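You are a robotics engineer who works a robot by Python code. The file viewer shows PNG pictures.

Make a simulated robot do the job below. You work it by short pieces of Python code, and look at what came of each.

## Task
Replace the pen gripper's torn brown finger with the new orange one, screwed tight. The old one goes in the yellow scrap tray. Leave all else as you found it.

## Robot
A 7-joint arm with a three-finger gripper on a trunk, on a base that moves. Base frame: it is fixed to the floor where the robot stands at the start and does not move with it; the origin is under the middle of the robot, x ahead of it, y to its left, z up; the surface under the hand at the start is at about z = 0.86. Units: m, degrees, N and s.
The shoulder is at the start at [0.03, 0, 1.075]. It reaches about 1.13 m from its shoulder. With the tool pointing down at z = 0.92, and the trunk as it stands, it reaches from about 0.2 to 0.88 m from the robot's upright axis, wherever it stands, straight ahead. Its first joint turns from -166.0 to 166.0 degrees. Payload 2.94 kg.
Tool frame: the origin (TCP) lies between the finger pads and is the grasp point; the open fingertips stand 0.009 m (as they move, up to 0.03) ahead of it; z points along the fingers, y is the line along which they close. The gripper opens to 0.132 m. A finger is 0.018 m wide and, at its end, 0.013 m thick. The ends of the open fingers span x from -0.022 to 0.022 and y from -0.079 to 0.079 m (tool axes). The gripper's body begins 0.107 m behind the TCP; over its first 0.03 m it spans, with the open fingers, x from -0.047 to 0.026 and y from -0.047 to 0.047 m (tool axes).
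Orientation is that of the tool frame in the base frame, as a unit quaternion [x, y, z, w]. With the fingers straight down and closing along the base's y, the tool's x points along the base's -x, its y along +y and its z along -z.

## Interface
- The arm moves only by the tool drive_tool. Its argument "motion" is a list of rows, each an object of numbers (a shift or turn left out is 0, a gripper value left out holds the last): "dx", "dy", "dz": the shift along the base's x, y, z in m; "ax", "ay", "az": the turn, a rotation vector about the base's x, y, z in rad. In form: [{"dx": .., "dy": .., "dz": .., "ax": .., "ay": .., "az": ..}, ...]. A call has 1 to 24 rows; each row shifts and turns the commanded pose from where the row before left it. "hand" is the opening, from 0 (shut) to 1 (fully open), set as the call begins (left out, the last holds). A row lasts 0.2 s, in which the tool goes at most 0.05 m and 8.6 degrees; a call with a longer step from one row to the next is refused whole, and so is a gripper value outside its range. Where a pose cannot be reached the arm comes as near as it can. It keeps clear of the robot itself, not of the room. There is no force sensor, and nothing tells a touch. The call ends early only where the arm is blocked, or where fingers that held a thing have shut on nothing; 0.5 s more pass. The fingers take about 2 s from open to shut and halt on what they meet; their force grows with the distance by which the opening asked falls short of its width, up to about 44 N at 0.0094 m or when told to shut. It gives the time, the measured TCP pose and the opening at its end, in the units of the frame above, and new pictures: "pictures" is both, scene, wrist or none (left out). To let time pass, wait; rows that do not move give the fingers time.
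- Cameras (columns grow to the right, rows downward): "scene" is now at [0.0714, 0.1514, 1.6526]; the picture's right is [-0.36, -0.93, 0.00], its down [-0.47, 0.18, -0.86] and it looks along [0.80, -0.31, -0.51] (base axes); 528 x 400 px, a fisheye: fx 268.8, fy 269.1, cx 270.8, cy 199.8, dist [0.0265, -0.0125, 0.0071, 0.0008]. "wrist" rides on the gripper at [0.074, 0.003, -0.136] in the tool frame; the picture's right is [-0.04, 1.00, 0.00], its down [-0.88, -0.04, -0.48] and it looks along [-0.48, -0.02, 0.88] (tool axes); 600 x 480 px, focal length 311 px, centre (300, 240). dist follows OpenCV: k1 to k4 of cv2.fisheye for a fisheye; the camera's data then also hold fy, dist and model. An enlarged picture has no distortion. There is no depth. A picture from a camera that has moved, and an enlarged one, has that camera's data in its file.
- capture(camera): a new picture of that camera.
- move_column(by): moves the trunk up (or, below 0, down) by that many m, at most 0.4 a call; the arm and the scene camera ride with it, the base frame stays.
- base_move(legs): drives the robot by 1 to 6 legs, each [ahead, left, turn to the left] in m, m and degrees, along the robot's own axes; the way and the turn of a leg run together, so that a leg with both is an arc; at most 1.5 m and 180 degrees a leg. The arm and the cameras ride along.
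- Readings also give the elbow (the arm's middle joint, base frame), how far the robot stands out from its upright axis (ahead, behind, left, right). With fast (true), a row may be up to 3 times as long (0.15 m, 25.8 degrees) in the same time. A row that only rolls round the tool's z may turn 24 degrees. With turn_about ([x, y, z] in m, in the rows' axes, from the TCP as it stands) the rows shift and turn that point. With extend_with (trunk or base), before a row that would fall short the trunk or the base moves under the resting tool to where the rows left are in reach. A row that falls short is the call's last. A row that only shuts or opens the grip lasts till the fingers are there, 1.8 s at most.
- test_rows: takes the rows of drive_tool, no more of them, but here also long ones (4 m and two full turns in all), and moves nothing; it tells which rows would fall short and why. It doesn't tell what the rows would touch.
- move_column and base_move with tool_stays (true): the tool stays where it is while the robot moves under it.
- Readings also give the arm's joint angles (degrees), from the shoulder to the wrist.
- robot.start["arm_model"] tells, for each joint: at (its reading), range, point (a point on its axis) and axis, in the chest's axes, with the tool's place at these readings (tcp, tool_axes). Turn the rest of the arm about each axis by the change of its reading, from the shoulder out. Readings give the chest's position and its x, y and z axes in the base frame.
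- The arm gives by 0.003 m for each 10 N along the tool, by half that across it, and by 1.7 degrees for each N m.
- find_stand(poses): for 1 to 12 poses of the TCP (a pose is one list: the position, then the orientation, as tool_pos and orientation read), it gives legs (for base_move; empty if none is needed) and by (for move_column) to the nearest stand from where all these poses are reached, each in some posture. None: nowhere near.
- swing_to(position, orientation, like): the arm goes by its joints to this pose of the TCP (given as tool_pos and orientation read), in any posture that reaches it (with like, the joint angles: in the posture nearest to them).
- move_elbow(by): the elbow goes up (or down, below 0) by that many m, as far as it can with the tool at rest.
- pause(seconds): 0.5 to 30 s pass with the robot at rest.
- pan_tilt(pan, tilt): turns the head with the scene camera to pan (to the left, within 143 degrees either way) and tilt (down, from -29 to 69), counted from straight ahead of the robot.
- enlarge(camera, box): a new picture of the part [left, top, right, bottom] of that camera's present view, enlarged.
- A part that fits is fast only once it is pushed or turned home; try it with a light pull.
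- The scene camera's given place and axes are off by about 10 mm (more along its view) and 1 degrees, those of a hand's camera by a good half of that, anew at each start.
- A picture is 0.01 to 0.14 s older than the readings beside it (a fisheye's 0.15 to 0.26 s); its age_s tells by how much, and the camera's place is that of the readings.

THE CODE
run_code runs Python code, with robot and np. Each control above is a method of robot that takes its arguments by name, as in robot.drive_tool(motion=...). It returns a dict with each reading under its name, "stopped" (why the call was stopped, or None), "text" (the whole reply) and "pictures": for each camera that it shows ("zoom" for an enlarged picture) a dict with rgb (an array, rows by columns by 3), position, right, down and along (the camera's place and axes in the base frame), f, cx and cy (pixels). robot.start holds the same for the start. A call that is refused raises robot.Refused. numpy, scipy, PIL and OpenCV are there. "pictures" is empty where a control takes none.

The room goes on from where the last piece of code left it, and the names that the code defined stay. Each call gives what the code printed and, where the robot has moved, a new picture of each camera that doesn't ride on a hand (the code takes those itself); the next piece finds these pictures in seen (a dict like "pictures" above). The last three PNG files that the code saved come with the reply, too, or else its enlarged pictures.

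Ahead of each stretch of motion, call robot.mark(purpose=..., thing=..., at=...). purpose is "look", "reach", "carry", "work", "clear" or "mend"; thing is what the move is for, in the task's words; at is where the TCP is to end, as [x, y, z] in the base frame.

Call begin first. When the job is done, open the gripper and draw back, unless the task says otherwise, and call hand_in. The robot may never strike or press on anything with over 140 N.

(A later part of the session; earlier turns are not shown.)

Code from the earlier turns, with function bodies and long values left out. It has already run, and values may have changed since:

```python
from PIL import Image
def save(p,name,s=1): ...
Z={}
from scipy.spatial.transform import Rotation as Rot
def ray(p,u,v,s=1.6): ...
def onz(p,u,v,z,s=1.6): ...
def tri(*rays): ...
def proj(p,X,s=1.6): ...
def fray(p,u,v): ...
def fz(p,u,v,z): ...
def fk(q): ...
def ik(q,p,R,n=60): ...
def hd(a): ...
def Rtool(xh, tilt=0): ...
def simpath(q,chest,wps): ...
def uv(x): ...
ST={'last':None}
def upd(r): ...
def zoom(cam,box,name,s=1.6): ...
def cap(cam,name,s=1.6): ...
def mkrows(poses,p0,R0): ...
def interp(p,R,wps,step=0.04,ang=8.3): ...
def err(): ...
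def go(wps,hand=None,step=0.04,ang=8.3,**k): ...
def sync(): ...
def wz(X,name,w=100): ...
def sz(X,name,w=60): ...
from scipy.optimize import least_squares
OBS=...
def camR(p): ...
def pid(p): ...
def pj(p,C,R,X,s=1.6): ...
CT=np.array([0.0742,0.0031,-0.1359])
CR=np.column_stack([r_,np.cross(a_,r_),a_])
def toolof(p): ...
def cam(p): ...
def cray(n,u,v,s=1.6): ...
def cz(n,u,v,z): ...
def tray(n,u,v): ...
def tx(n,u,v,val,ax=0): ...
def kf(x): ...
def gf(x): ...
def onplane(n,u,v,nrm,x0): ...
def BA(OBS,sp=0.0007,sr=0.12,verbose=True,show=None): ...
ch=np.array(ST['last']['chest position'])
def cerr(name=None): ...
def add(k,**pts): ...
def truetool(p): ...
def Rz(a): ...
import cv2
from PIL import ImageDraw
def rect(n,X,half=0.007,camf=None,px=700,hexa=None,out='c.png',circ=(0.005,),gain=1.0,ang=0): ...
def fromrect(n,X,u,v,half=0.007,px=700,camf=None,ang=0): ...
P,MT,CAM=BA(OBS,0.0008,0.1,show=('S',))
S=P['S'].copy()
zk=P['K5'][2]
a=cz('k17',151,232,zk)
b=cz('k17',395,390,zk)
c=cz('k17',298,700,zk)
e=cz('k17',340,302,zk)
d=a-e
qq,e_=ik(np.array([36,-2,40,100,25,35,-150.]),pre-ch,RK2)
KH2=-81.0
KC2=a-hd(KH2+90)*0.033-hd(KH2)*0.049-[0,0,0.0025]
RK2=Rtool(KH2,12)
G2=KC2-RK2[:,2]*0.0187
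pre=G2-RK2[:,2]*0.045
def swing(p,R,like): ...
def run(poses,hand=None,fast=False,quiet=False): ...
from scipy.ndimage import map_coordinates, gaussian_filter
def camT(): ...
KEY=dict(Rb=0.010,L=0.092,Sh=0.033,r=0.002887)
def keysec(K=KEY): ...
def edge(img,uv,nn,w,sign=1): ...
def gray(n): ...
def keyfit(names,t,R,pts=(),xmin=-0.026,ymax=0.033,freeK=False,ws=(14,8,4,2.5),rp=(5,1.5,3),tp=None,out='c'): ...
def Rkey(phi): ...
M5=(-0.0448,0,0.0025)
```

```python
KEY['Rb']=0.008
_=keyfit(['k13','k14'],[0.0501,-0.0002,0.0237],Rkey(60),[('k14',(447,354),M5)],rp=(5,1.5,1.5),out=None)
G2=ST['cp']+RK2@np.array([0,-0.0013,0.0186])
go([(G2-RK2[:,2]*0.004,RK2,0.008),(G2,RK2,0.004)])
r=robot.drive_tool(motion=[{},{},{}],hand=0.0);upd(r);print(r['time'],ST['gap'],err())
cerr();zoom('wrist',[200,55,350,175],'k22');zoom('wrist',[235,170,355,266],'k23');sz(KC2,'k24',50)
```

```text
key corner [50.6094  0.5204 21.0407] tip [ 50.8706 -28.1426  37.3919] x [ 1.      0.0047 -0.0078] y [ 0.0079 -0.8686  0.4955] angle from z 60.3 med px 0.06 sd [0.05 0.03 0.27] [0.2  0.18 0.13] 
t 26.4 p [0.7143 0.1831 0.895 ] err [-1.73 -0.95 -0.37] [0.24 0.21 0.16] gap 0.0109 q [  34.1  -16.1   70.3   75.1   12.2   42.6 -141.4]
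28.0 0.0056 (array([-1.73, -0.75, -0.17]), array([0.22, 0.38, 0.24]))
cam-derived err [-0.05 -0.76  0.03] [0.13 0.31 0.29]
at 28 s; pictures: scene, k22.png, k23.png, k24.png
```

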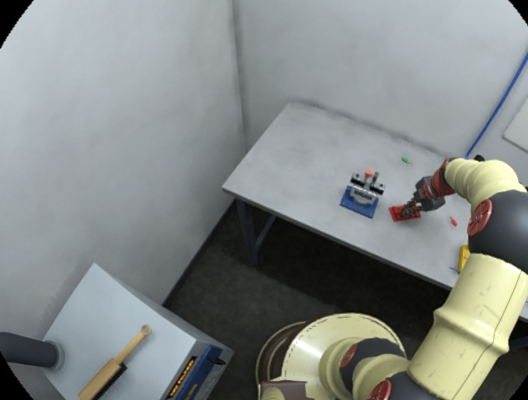

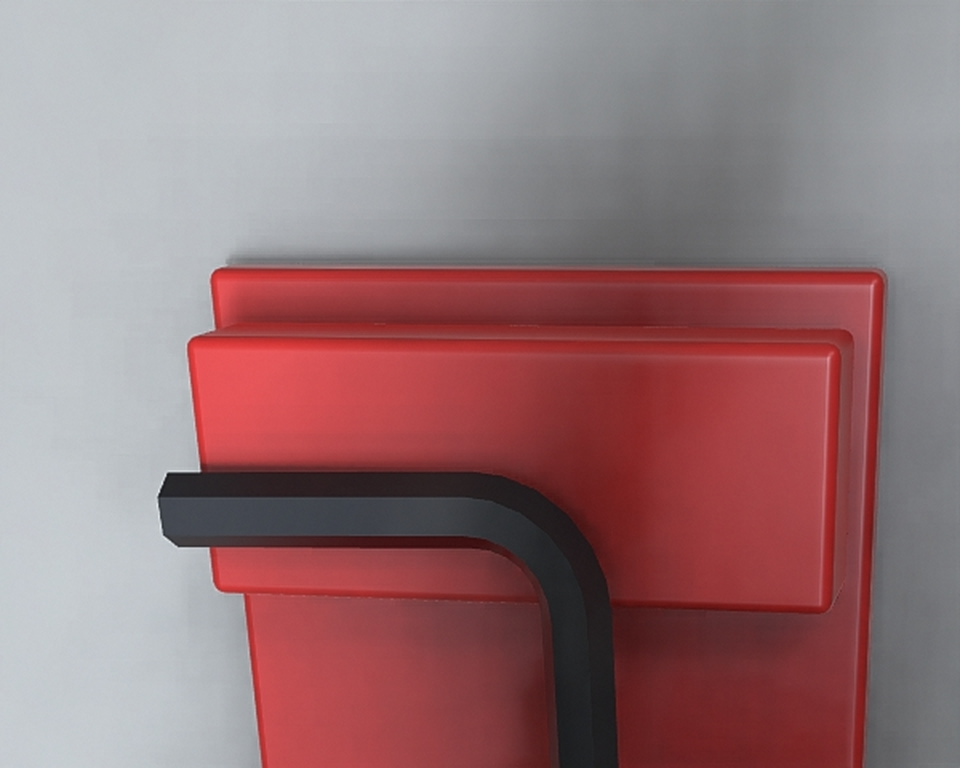

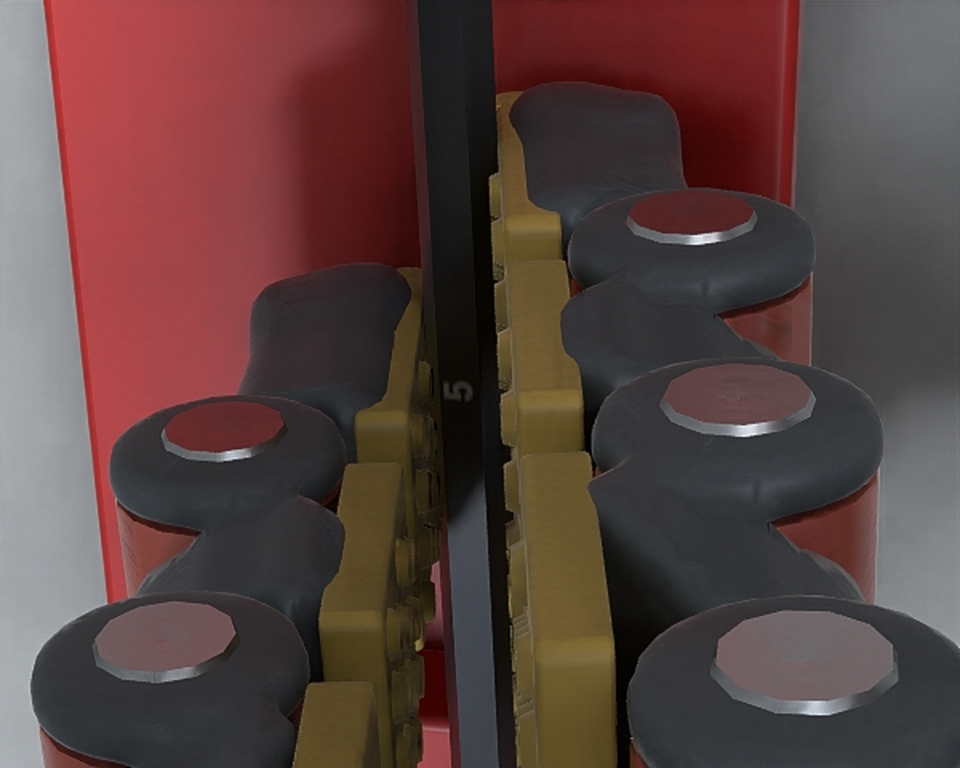

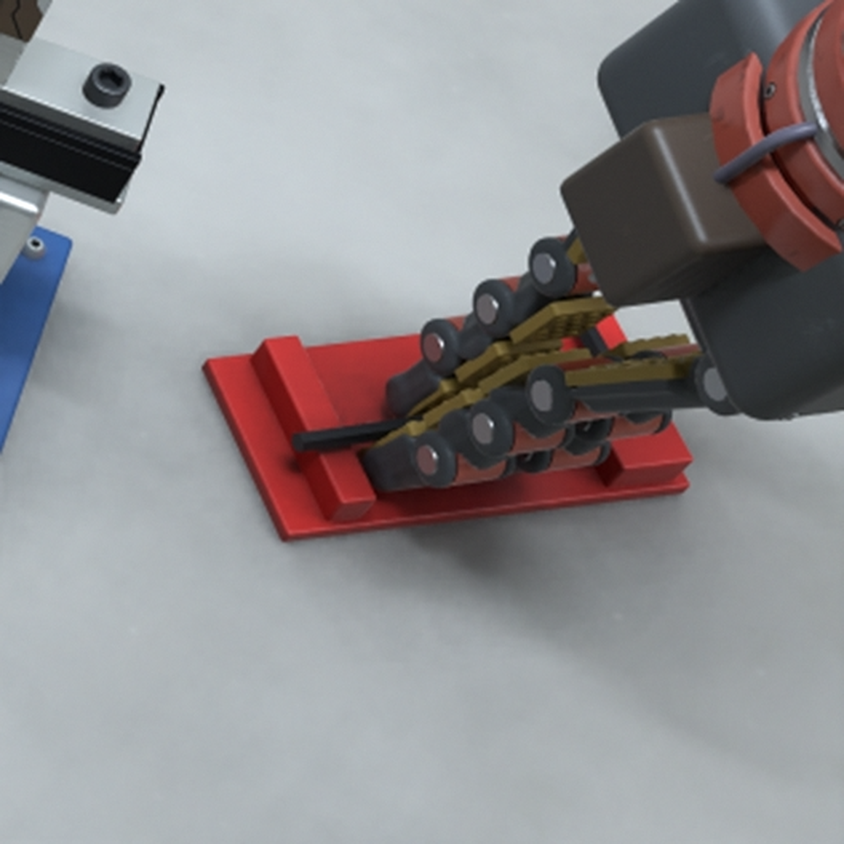

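```python
kt,kR,_=keyfit(['k22','k23'],[0.0495,0.0005,0.0187],Rkey(78),[('k23',(458,391),M5)],rp=(5,1.5,1.5),out=None)
go([(G2+[0,0,0.006],RK2)],step=0.002)
cerr();zoom('wrist',[200,55,350,175],'k25');zoom('wrist',[235,170,355,266],'k26');sz(KC2,'k27',50)
```

```text
key corner [49.016   0.4975 18.4519] tip [ 49.2501 -31.798   25.2306] x [ 0.9999  0.0055 -0.0086] y [ 0.0071 -0.9786  0.2054] angle from z 78.15 med px 0.04 sd [0.05 0.03 0.26] [0.35 0.24 0.1 ] 
t 29.1 p [0.7163 0.1827 0.9008] err [ 0.27 -1.35 -0.57] [0.22 0.38 0.24] gap 0.0056 q [  34.1  -16.2   69.8   75.1   12.1   43.3 -141.2]
cam-derived err [ 0.83  0.25 -0.94] [0.32 0.39 0.25]
at 29 s; pictures: scene, k25.png, k26.png, k27.png
```

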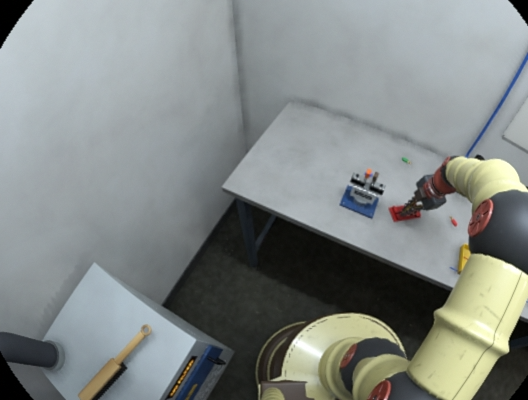

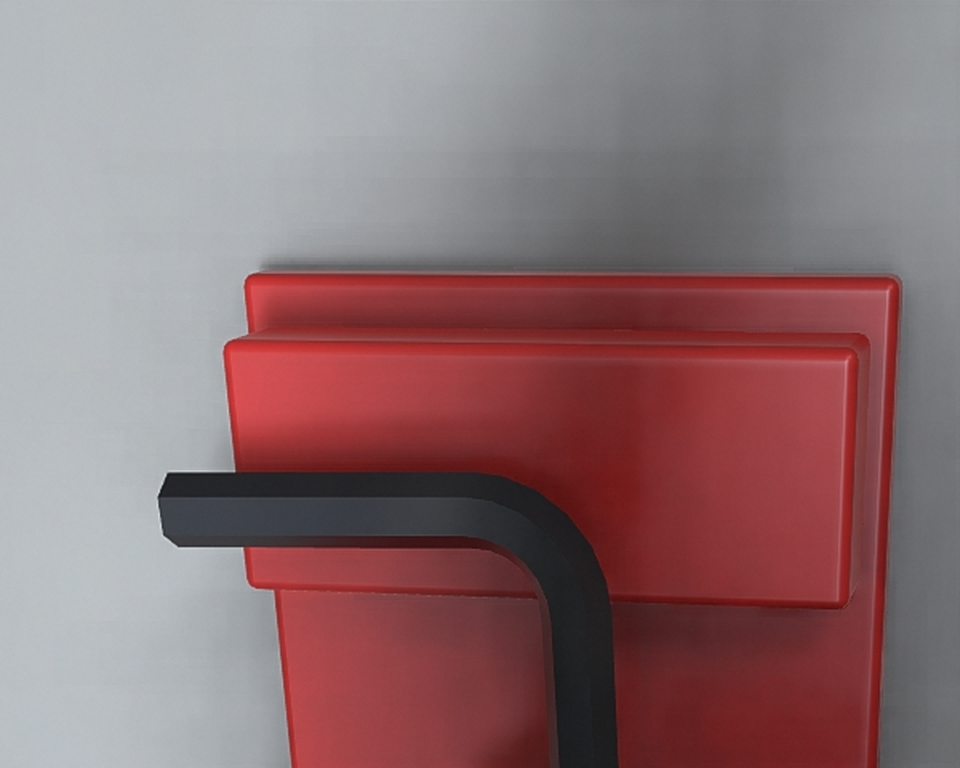

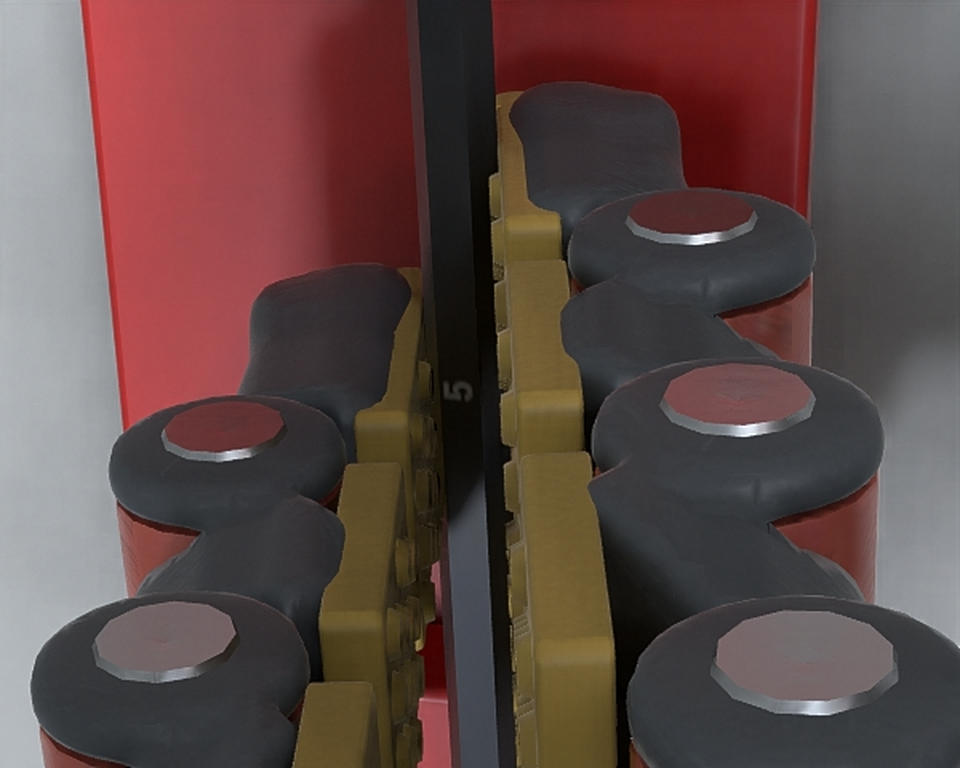

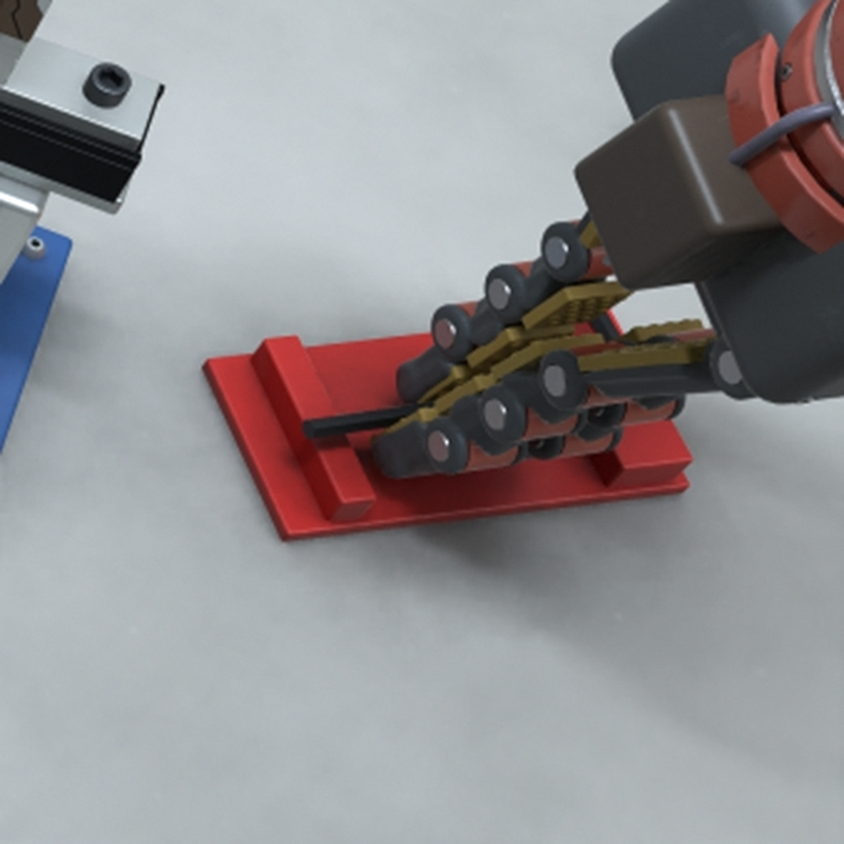

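```python
kt,kR,_=keyfit(['k25','k26'],kt,kR,[('k26',(458,391),M5)],rp=(0.5,.5,1.5),out=None)
def keypose(xh,tip):
    # tool pose that puts the key's tip at tip, short arm straight down, bend toward heading xh
    W=np.column_stack([hd(xh),[0,0,-1.],np.cross(hd(xh),[0,0,-1.])]); R=W@kR.T
    return np.array(tip)-R@(kt+kR[:,1]*0.033),R
H,RI=keypose(152.7,S+[0,0,0.012]); print(H,RI[:,2])
rv=Rot.from_matrix(RI@RK2.T).as_rotvec();print(np.degrees(np.linalg.norm(rv)))
p0=ST['cp']+[0,0,0.025]; path=[(ST['cp']+[0,0,0.008],RK2),(p0,RK2)];N=22
for i in range(1,N+1):
    s=i/N; s=0.75*s+0.25*(0.5-0.5*np.cos(np.pi*s)); p=p0+(H-p0)*np.array([s,s**1.6,1-(1-s)**2])+np.array([0,0,0.035])*np.sin(np.pi*s)
    path.append((p,Rot.from_rotvec(rv*s).as_matrix()@RK2))
print(max(np.degrees(np.linalg.norm([r['ax'],r['ay'],r['az']])) for r in mkrows(path,ST['cp'],ST['cR'])))
print(robot.test_rows(motion=mkrows(path,ST['cp'],ST['cR']))['text'])
for p,R in path[::3]+path[-1:]: print(p+R@(kt+kR[:,1]*0.033),p+R@CT,p+R@(CT*[-1,1,1]))
_=simpath(ST['q'],ch,[(str(i),*path[i]) for i in (1,6,12,18,23)])
```

```text
key corner [49.0131  0.4781 18.4968] tip [ 49.2375 -31.8097  25.3118] x [ 1.      0.0053 -0.008 ] y [ 0.0068 -0.9784  0.2065] angle from z 78.08 med px 0.05 sd [0.04 0.03 0.23] [0.28 0.21 0.09] 
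[0.7891 0.2649 1.0312] [ 0.4558  0.8658 -0.2065]
142.77429938559507
7.407168326702882
every row is in reach
[0.7597 0.1411 0.8912] [0.6967 0.1059 1.0417] [0.6735 0.2524 1.0417]
[0.7579 0.1399 0.9229] [0.702  0.0952 1.0736] [0.6974 0.2425 1.0911]
[0.753  0.145  0.9458] [0.7064 0.0821 1.0931] [0.7365 0.2207 1.1367]
[0.7463 0.1602 0.9667] [0.7044 0.0764 1.1047] [0.7738 0.191  1.1686]
[0.7402 0.1859 0.9825] [0.6961 0.0823 1.1056] [0.8015 0.1583 1.1772]
[0.7378 0.2188 0.9917] [0.6842 0.1009 1.0968] [0.8147 0.1302 1.1611]
[0.7405 0.2538 0.9952] [0.6727 0.1292 1.083 ] [0.8135 0.1136 1.1274]
[0.7478 0.2857 0.9953] [0.6647 0.1614 1.0693] [0.8027 0.1099 1.0877]
[0.7542 0.3037 0.9945] [0.6617 0.1822 1.0618] [0.7931 0.1133 1.0628]
1 [  34.  -17.   68.   75.   11.   46. -140.] 0.0 min j6 43
6 [  36.   -3.   57.   64.   16.   71. -120.] 0.0 min j6 47
12 [ 40.  12.  47.  56.  32.  94. -90.] 0.0 min j6 72
18 [ 44.  16.  47.  62.  53.  98. -63.] 0.0001 min j6 95
23 [ 45.  13.  51.  72.  69.  93. -49.] 0.0 min j6 93
at 29 s; pictures: scene
```

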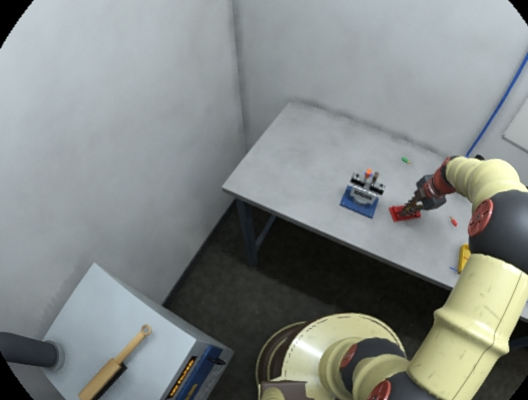

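```python
GPICK2=G2.copy(); kt_pick,kR_pick=kt.copy(),kR.copy()
robot.mark(purpose='carry',thing='hex key to the screw of the brown finger',at=list(map(float,H)))
run(path)
cap('wrist','w7');cerr('w7');zoom('wrist',[200,55,350,175],'k28');wz(S,'s2',150);sz(S+[0,0,0.015],'s3',50)
```

```text
t 34.4 p [0.79   0.2653 1.0305] err [ 0.91  0.44 -0.73] [-0.01  0.06  0.16] gap 0.0056 q [ 45.2  13.3  49.5  73.7  69.2  92.8 -49.5]
cam-derived err [ 3.17 -0.89  0.01] [-0.14 -0.06  0.1 ]
at 34 s; pictures: scene, k28.png, s2.png, s3.png
```

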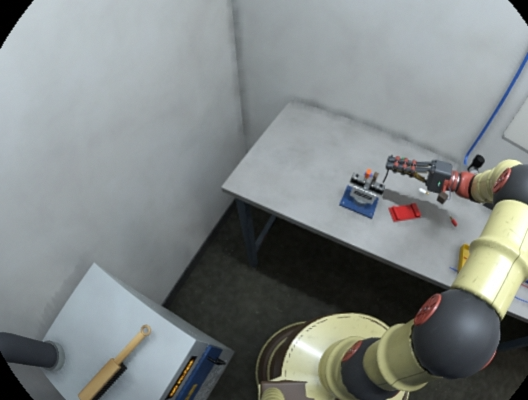

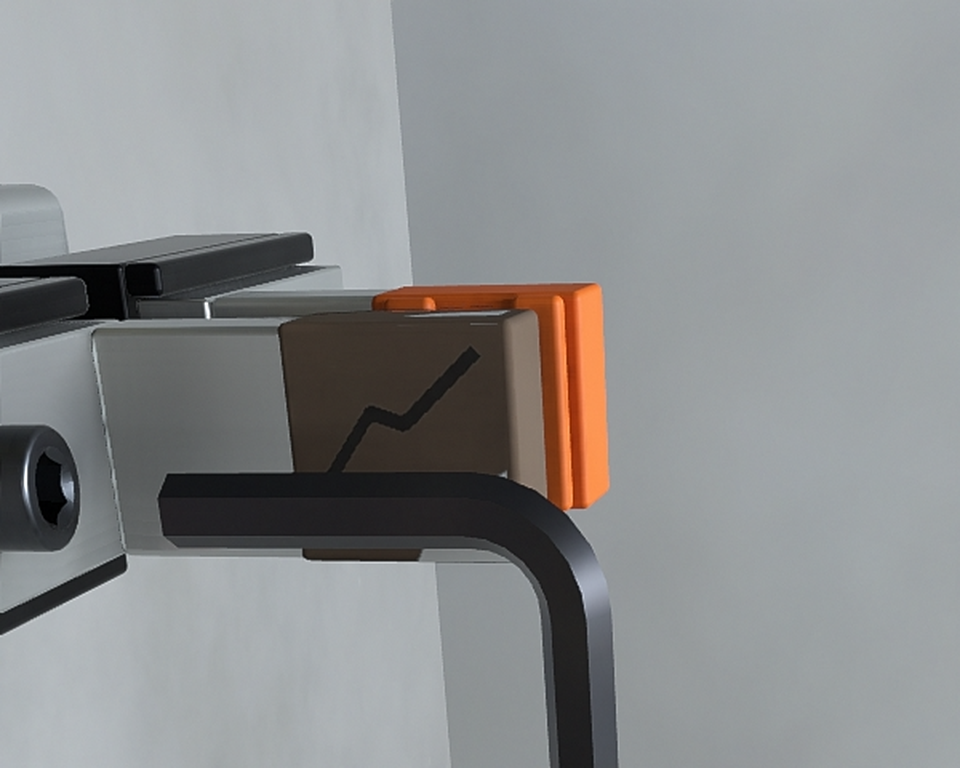

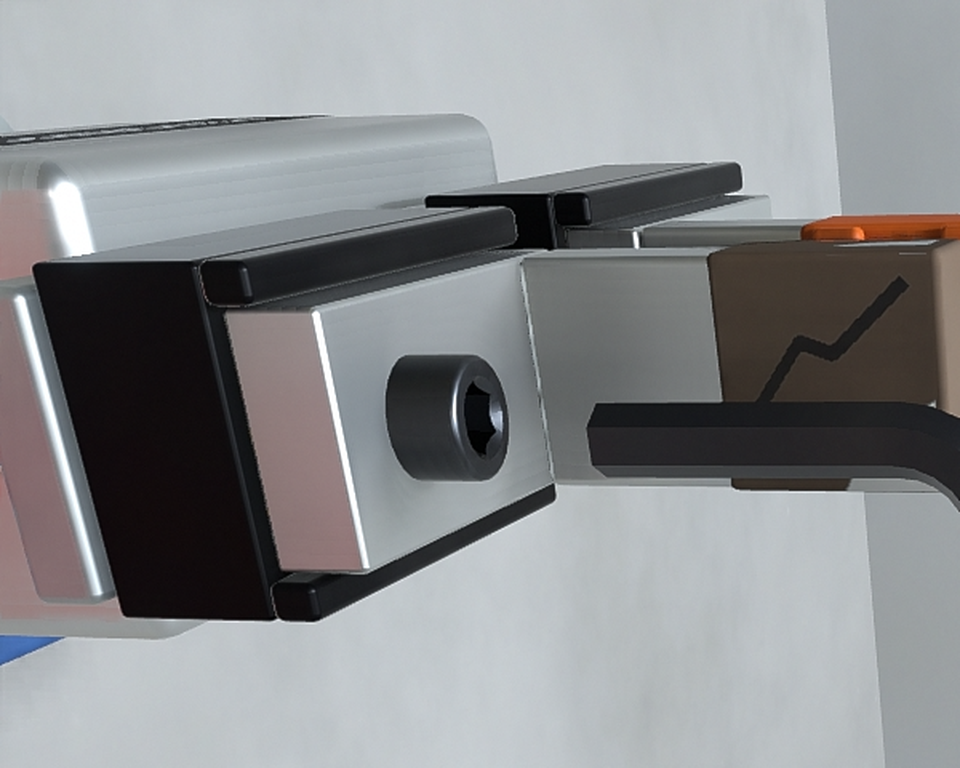

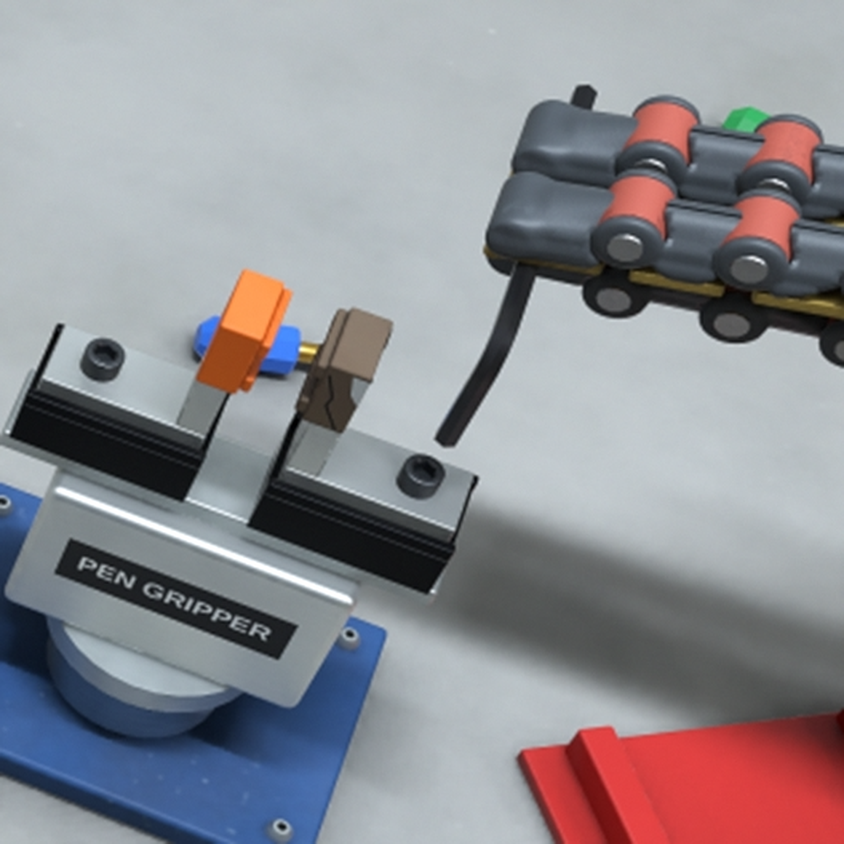

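```python
def crop(n,c,h=50,out='c.png',gain=1.0,marks=(),size=800):
    p=Z[n];x0,y0=int(c[0]-h),int(c[1]-h);k=size/(2*h)
    g=(np.arange(size)+.5)/k-.5;xx,yy=np.meshgrid((x0+g+.5)/1.6-.5,(y0+g+.5)/1.6-.5)
    im=cv2.remap(np.asarray(p['rgb']).astype('uint8'),xx.astype('float32'),yy.astype('float32'),cv2.INTER_CUBIC)
    im=Image.fromarray((255*(im/255.)**(1/gain)).astype('uint8'));d=ImageDraw.Draw(im);st=10 if h<=60 else 20
    for x in range((x0//st+1)*st,x0+2*h,st): d.line([((x-x0+.5)*k,0),((x-x0+.5)*k,10)],fill=(255,0,0));d.text(((x-x0+.5)*k-8,12),str(x),fill=(255,0,0))
    for y in range((y0//st+1)*st,y0+2*h,st): d.line([(0,(y-y0+.5)*k),(10,(y-y0+.5)*k)],fill=(255,0,0));d.text((12,(y-y0+.5)*k-5),str(y),fill=(255,0,0))
    for m in marks:
        m=(np.array(m,float)-[x0,y0]+.5)*k-.5
        if m.ndim==1: d.line([(m[0]-6,m[1]),(m[0]+6,m[1])],fill=(0,255,0));d.line([(m[0],m[1]-6),(m[0],m[1]+6)],fill=(0,255,0))
        else: d.line([tuple(u) for u in m],fill=(0,255,0))
    im.save(out)
def circ(X,r,n=40): return np.array([X+r*hd(a) for a in np.linspace(0,360,n)])
add('s2',S=(483.5,416),FA=(317,310),FB=(368,570),FC=(523,256),FD=(555,483))
add('g13',S=(472,331),FA=(689,365),FB=(554,126),FC=(485,469),FD=(365,243))
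P,MT,CAM=BA(OBS,0.0009,0.1,show=('S',)); S=P['S'].copy()
kt,kR,_=keyfit(['k25','k26'],kt,kR,[('k26',(458,391),M5)],rp=(0.5,.5,1.5),out=None)
t,R=truetool(Z['s2']); tip=t+R@(kt+kR[:,1]*0.033); print('tip-S',(tip-S)*1e3,'axis',R@kR[:,1],'xh',np.degrees(np.arctan2(*(R@kR[:,0])[1::-1])))
def scam(n,o,X):
    p=Z[n];C,d=ray(p,*o);e=(X-C)/np.linalg.norm(X-C);return C,Rot.from_rotvec(np.cross(d,e)).as_matrix()@camR(p)
C,Rc=scam('s3',(424,468),S); Vs=keysec()[2]
crop('s3',(440,450),50,'c1.png',1.6,[pj(Z['s3'],C,Rc,circ(S,0.0032)),pj(Z['s3'],C,Rc,circ(S-[0,0,0.006],0.005)),pj(Z['s3'],C,Rc,circ(S-[0,0,0.0005],0.005))]+[pj(Z['s3'],C,Rc,t+(kt+Vs[:,j]@kR.T)@R.T) for j in range(6)])
C,Rc=CAM(Z['s2']);crop('s2',(520,420),100,'c2.png',1.6,[pj(Z['s2'],C,Rc,circ(S,0.0032))]+[pj(Z['s2'],C,Rc,t+(kt+Vs[:,j]@kR.T)@R.T) for j in range(6)])
Image.open('w7.png').save('w7.png')
```

```text
chi2 106.11015971806827 mount [ 2.4368  0.4106 -7.1663] [-0.1911  0.4557 -0.0145] sd [0.3673 0.3271 0.6   ] [0.0626 0.085  0.1232] px rms 0.9210649876772692 max 2.9618961478140022 fing px [-0. -0.  3. -2. -1. -1. -2. -2. -0. -1. -1. -1.]
 pose 0 [ 0.2   0.54 -0.17] [ 0.03 -0.04  0.02]
 pose 1 [ 0.83 -1.47 -0.25] [-0.02 -0.04  0.01]
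 pose 2 [0.33 0.19 1.12] [0.01 0.03 0.05]
 pose 3 [-0.43  0.95 -0.29] [ 0.07  0.   -0.1 ]
 pose 4 [-0.85  0.29 -1.16] [-0.01  0.02  0.03]
 pose 5 [ 0.4  -0.06  0.86] [ 0.03 -0.03  0.07]
 pose 6 [-0.5  -0.44 -0.11] [-0.07  0.01 -0.02]
S [0.7544 0.3035 0.9832] [0.5 0.6 0.7]
key corner [49.3274  0.2576 17.8702] tip [ 49.5767 -32.0253  24.708 ] x [ 0.9999  0.006  -0.0082] y [ 0.0076 -0.9783  0.2072] angle from z 78.04 med px 0.06 sd [0.04 0.03 0.23] [0.28 0.21 0.09] 
tip-S [ 1.4041 -0.9438  9.9558] axis [ 0.0005 -0.0016 -1.    ] xh 152.83345966906995
at 34 s; pictures: c1.png, c2.png, w7.png
```

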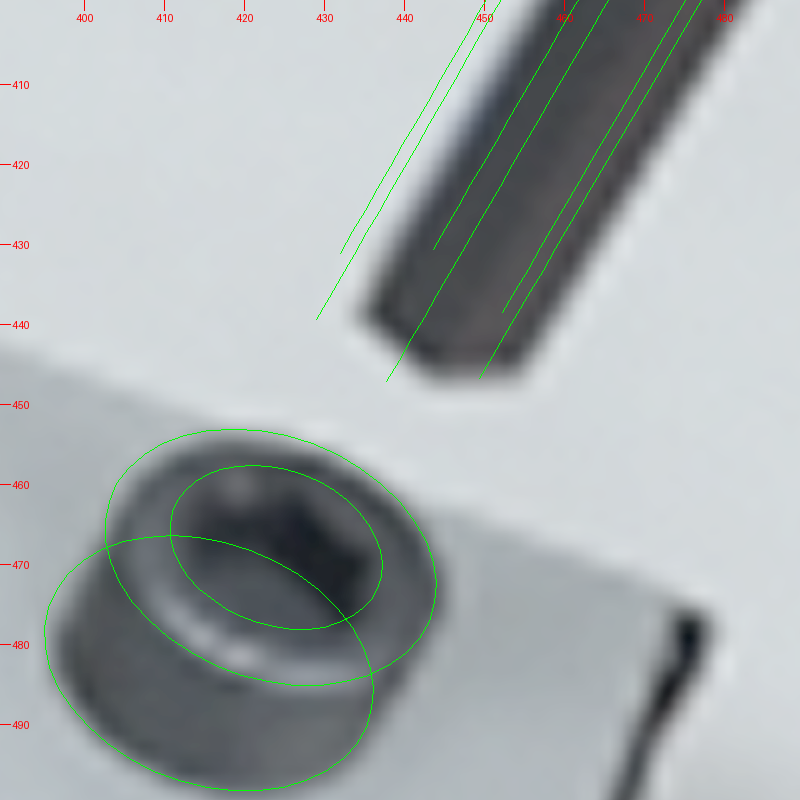

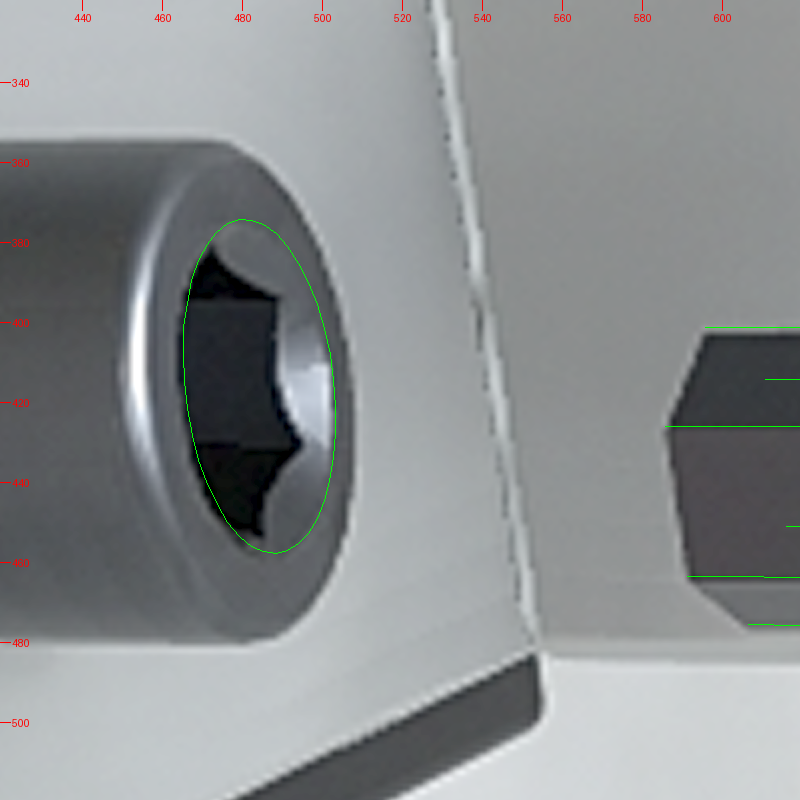

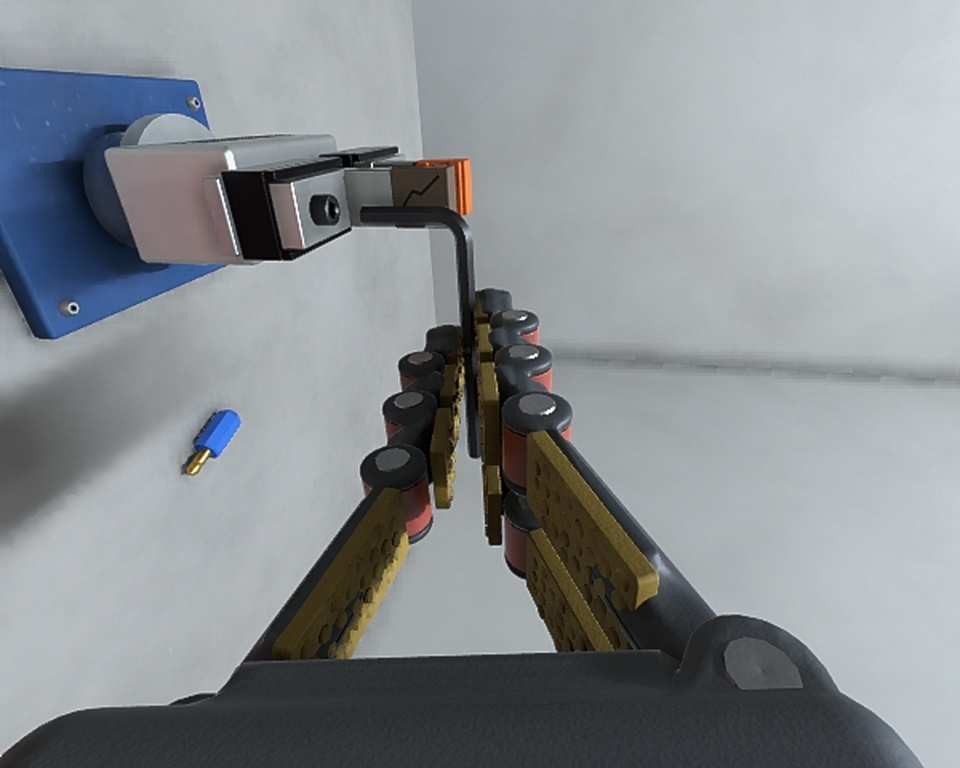

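```python
from scipy.spatial import ConvexHull
def headpts(X,ax=None,h=0.006):
    pr=[(0.0044,0),(0.00482,-0.00018),(0.005,-0.0006),(0.005,-h+0.0002),(0.0048,-h)]
    Q=np.vstack([circ(np.array([0,0,z]),r,49)[:-1] for r,z in pr])
    if ax is not None: Q=Q@Rot.from_rotvec(np.cross([0,0,1],ax)).as_matrix().T
    return Q+X
def outline(uv,sp=2.0):
    h=uv[ConvexHull(uv).vertices];h=np.vstack([h,h[:1]]);L=np.r_[0,np.cumsum(np.linalg.norm(np.diff(h,axis=0),axis=1))]
    s=np.arange(0,L[-1],sp);q=np.c_[np.interp(s,L,h[:,0]),np.interp(s,L,h[:,1])];i=np.searchsorted(L,s,'right')-1
    d=h[i+1]-h[i];d/=np.linalg.norm(d,axis=1)[:,None];n=d[:,::-1]*[1,-1]
    n*=np.sign(((q-uv.mean(0))*n).sum(1))[:,None];return q,n
def inside(uv,q,m):
    E=ConvexHull(uv).equations;return (q@E[:,:2].T+E[:,2]).max(1)<m
def shiftfit(n,q,nn,ws,d0=(0,0),sign=1,thr=5):
    img=gray(n);x=np.r_[d0,0.]
    for w in ws:
        e,g=edge(img,q+x[:2]+nn*x[2],nn,w,sign);k=g>thr
        so=least_squares(lambda x:np.r_[((q[k]+x[:2]-e[k])*nn[k]).sum(1)+x[2],x[2]*0.5,(x[:2]-d0)*0.01]/0.4,x,loss='soft_l1' if w>3 else 'cauchy');x=so.x
    return x,e[k],np.median(abs(so.fun))*.4
def coarse(n,q,nn,W):
    img=gray(n);best=[]
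    for du in range(-W,W+1):
        for dv in range(-W,W+1):
            a=q+[du,dv]+nn*1.5;b=q+[du,dv]-nn*1.5
            best.append((np.clip(map_coordinates(img,a.T[::-1],order=1,mode='nearest')-map_coordinates(img,b.T[::-1],order=1,mode='nearest'),-30,30).mean(),du,dv))
    return np.array(max(best)[1:],float)
SC={}
def relfit(wn,sn,Sx,tipguess,R,out=True):
    Vs=keysec()[2];A=[];b=[];Wk=R@kR;ims=[]
    K3=lambda y0,y1:np.vstack([(Vs[-1]-[0,0.033,0]-[0,y,0])@Wk.T for y in (y0,y1)])+tipguess
    sunk=max(0,Sx[2]-tipguess[2])
    for n in (wn,sn):
        p=Z[n]
        if n==wn:
            t=tipguess-R@(kt+kR[:,1]*0.033);C,Rc=camT();C=t+R@C;Rc=R@Rc
        else:
            C,Rc=p['position'],SC['rot']@camR(p)
        f=lambda X:pj(p,C,Rc,X,1)
        hu=f(headpts(Sx));ku=f(K3(sunk,0.024));top=f(K3(0.019,0.024))
        q,nn=outline(hu,2 if n==wn else 1);k=~inside(ku,q,8 if n==wn else 2);dh=coarse(n,q[k],nn[k],30 if n==wn else 16)
        qk,nk=outline(ku,2 if n==wn else 1);kk=~inside(top,qk,0.5)
        dk=np.zeros(2) if n==wn else dh+coarse(n,qk[kk]+dh,nk[kk],6)
        k=~inside(ku+dk,q+dh,3);xh,eh,mh=shiftfit(n,q[k],nn[k],(3,2),dh)
        kk&=~inside(hu+xh[:2],qk+dk,2.5);xk,ek,mk=shiftfit(n,qk[kk],nk[kk],(3,2),dk)
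        J=np.column_stack([(f(tipguess+e*1e-3)-f(tipguess))/1e-3 for e in np.eye(3)])
        ax=J[:,2]/np.linalg.norm(J[:,2]);pe=ax[::-1]*[1,-1]
        if n==wn and abs(xk[:2]@pe)<1: xk[:2]=pe*(xk[:2]@pe)
        wgt=(1,1) if n==wn else (2,0.3 if tipguess[2]-Sx[2]>0.006 else 0.0)
        for e,w in zip((pe,ax),wgt): A.append(w*e@J);b.append(w*e@(xk[:2]-xh[:2]))
        print(' ',n,'head',np.round(xh,2),round(mh,2),'key',np.round(xk,2),round(mk,2))
        if out:
            U_=lambda u:(u+.5)*1.6-.5
            crop(n,U_(f(Sx+[0,0,0.002])+xh[:2]),130 if n==wn else 45,'_t.png',1.6,[U_(q+xh[:2]),U_(qk+xk[:2])],size=600);ims.append(np.array(Image.open('_t.png')))
    if out:
        import os;os.remove('_t.png');Image.fromarray(np.hstack(ims)).save('rel.png')
    d=np.linalg.lstsq(np.array(A),np.array(b),rcond=None)[0];print('tip - socket mm',np.round((tipguess+d-Sx)*1e3,2),'res',np.round(np.array(A)@d-b,2))
    return tipguess+d-Sx
SC['rot']=scam('s3',(425,468),S)[1]@camR(Z['s3']).T
zoom('wrist',[0,150,100,230],'g14');zoom('wrist',[70,25,170,105],'g15')
off=relfit('s2','s3',S,tip,R)
```

```text
s2 head [-1.22  1.08 -0.64] 0.22 key [-0.    0.61  0.22] 0.19
  s3 head [-0.02  0.91  0.06] 0.1 key [ 2.94  0.23 -0.17] 0.05
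tip - socket mm [ 0.85 -1.57 10.51] res [-0.02  0.02 -0.02 -0.33]
at 34 s; pictures: g14.png, g15.png, rel.png
```

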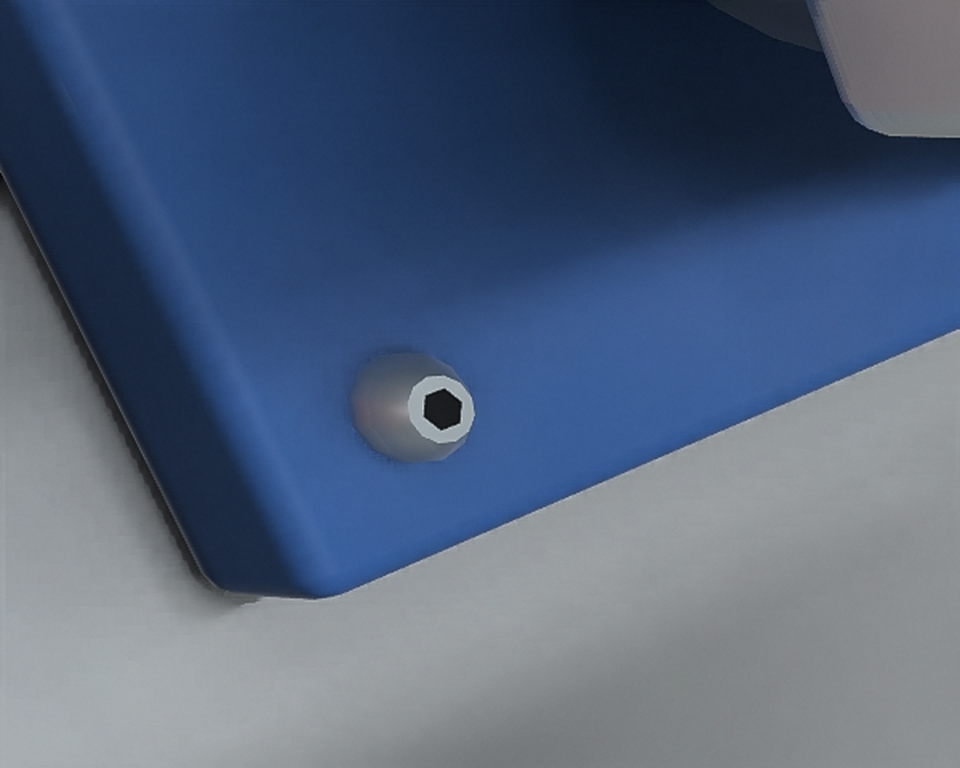

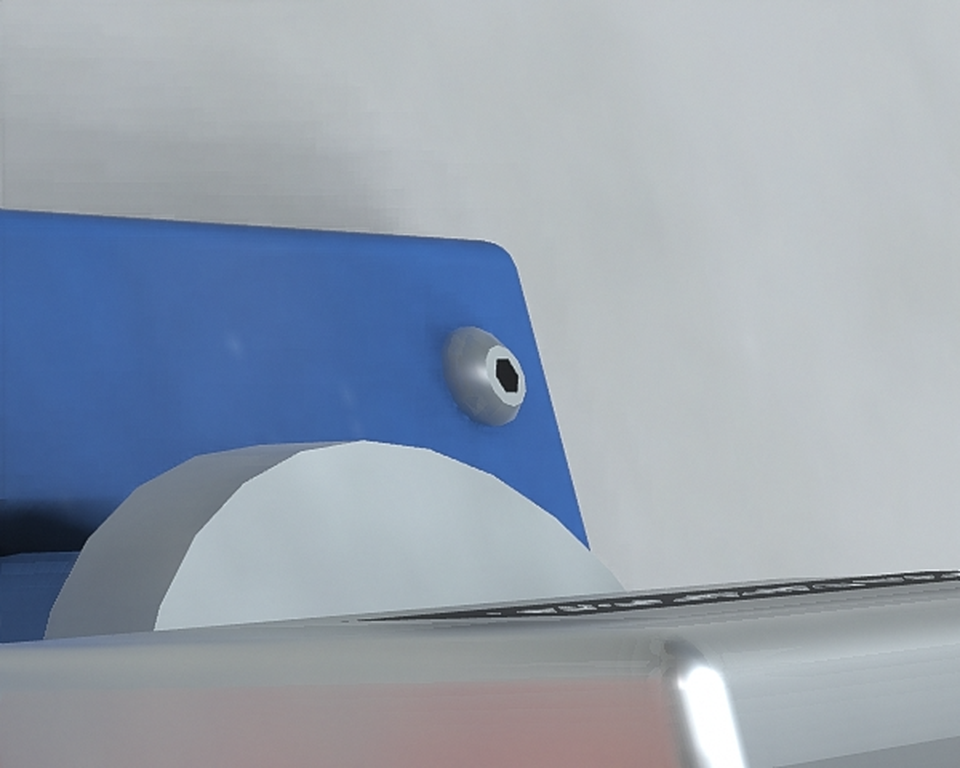

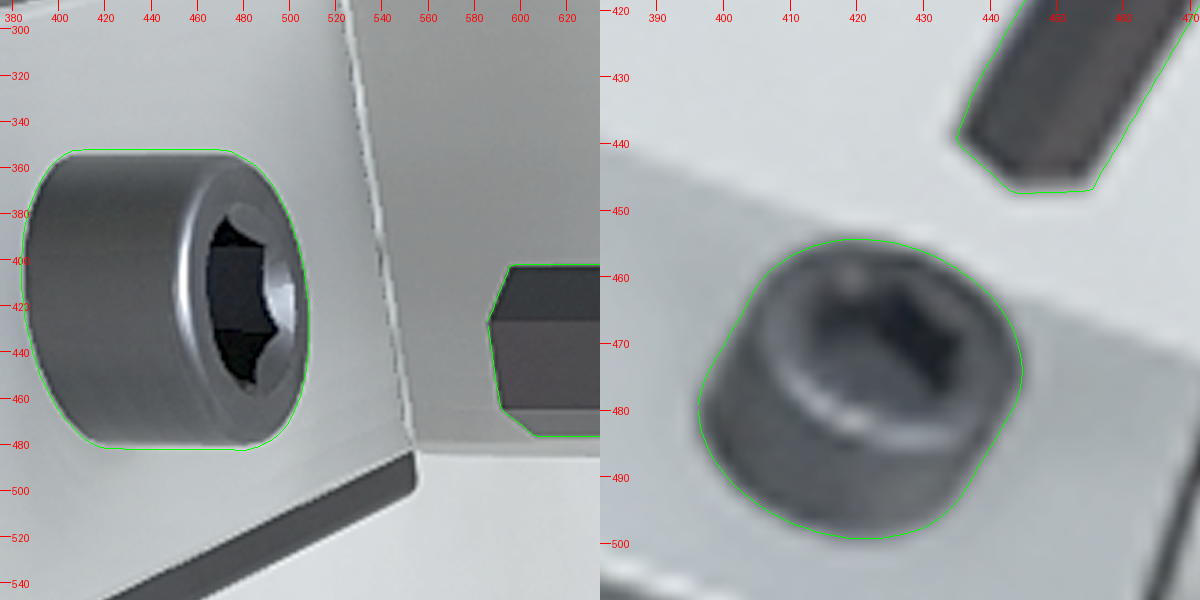

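```python
add('g14',PB=(443,409));add('g15',PC=(507,375))
P,MT,CAM=BA(OBS,0.0009,0.1,show=('S',)); S=P['S'].copy()
kt,kR,_=keyfit(['k25','k26'],kt,kR,[('k26',(458,391),M5)],rp=(0.5,.5,1.5),out=None)
t,R=truetool(Z['s2']); tip=t+R@(kt+kR[:,1]*0.033); print('tip-S',(tip-S)*1e3,'axis',R@kR[:,1],'xh',np.degrees(np.arctan2(*(R@kR[:,0])[1::-1])))
RT=R
tgt=ST['cp']-off+[0,0,0.0015]
robot.mark(purpose='work',thing='hex key into the screw',at=list(map(float,tgt-[0,0,0.005])))
go([(tgt,RI)],step=0.004)
wz(S,'s4',100);sz(S+[0,0,0.015],'s5',50)
off=relfit('s4','s5',S,S+[0,0,0.0015],RT)
```

```text
chi2 107.5469646756545 mount [ 2.55    0.3798 -7.2183] [-0.1995  0.4275 -0.0046] sd [0.3157 0.3082 0.5936] [0.0554 0.063  0.0847] px rms 0.9157571485323985 max 2.845488499921373 fing px [-0. -0.  3. -2. -1. -1. -2. -2. -1. -1. -2. -1.]
 pose 0 [ 0.21  0.57 -0.16] [ 0.05 -0.04  0.02]
 pose 1 [ 0.82 -1.38 -0.25] [-0.01 -0.06  0.02]
 pose 2 [0.39 0.24 1.1 ] [0.01 0.02 0.06]
 pose 3 [-0.34  1.04 -0.42] [ 0.07  0.01 -0.1 ]
 pose 4 [-1.06  0.01 -0.87] [-0.04  0.05  0.01]
 pose 5 [ 0.39 -0.13  0.83] [ 0.02 -0.03  0.07]
 pose 6 [-0.42 -0.34 -0.23] [-0.06  0.01 -0.01]
S [0.7545 0.3037 0.9831] [0.5 0.6 0.7]
key corner [49.3652  0.3016 17.7942] tip [ 49.6178 -31.9784  24.6456] x [ 0.9999  0.006  -0.0084] y [ 0.0077 -0.9782  0.2076] angle from z 78.02 med px 0.05 sd [0.04 0.03 0.23] [0.29 0.21 0.09] 
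tip-S [ 1.0206 -1.4591 10.2958] axis [ 0.     -0.0017 -1.    ] xh 152.8235160885114
t 35.3 p [0.7877 0.2672 1.0221] err [-0.54  0.78 -0.13] [0.17 0.09 0.07] gap 0.0056 q [ 45.3  13.6  50.   73.9  69.2  92.6 -50.4]
  s4 head [ 9.15 12.63 -1.33] 0.17 key [-0.    0.62  0.25] 0.01
  s5 head [ 0.9   0.74 -0.05] 0.13 key [ 2.93  2.75 -0.19] 0.1
tip - socket mm [-1.45 -0.26  1.23] res [0. 0. 0. 0.]
at 35 s; pictures: scene, s4.png, s5.png, rel.png
```

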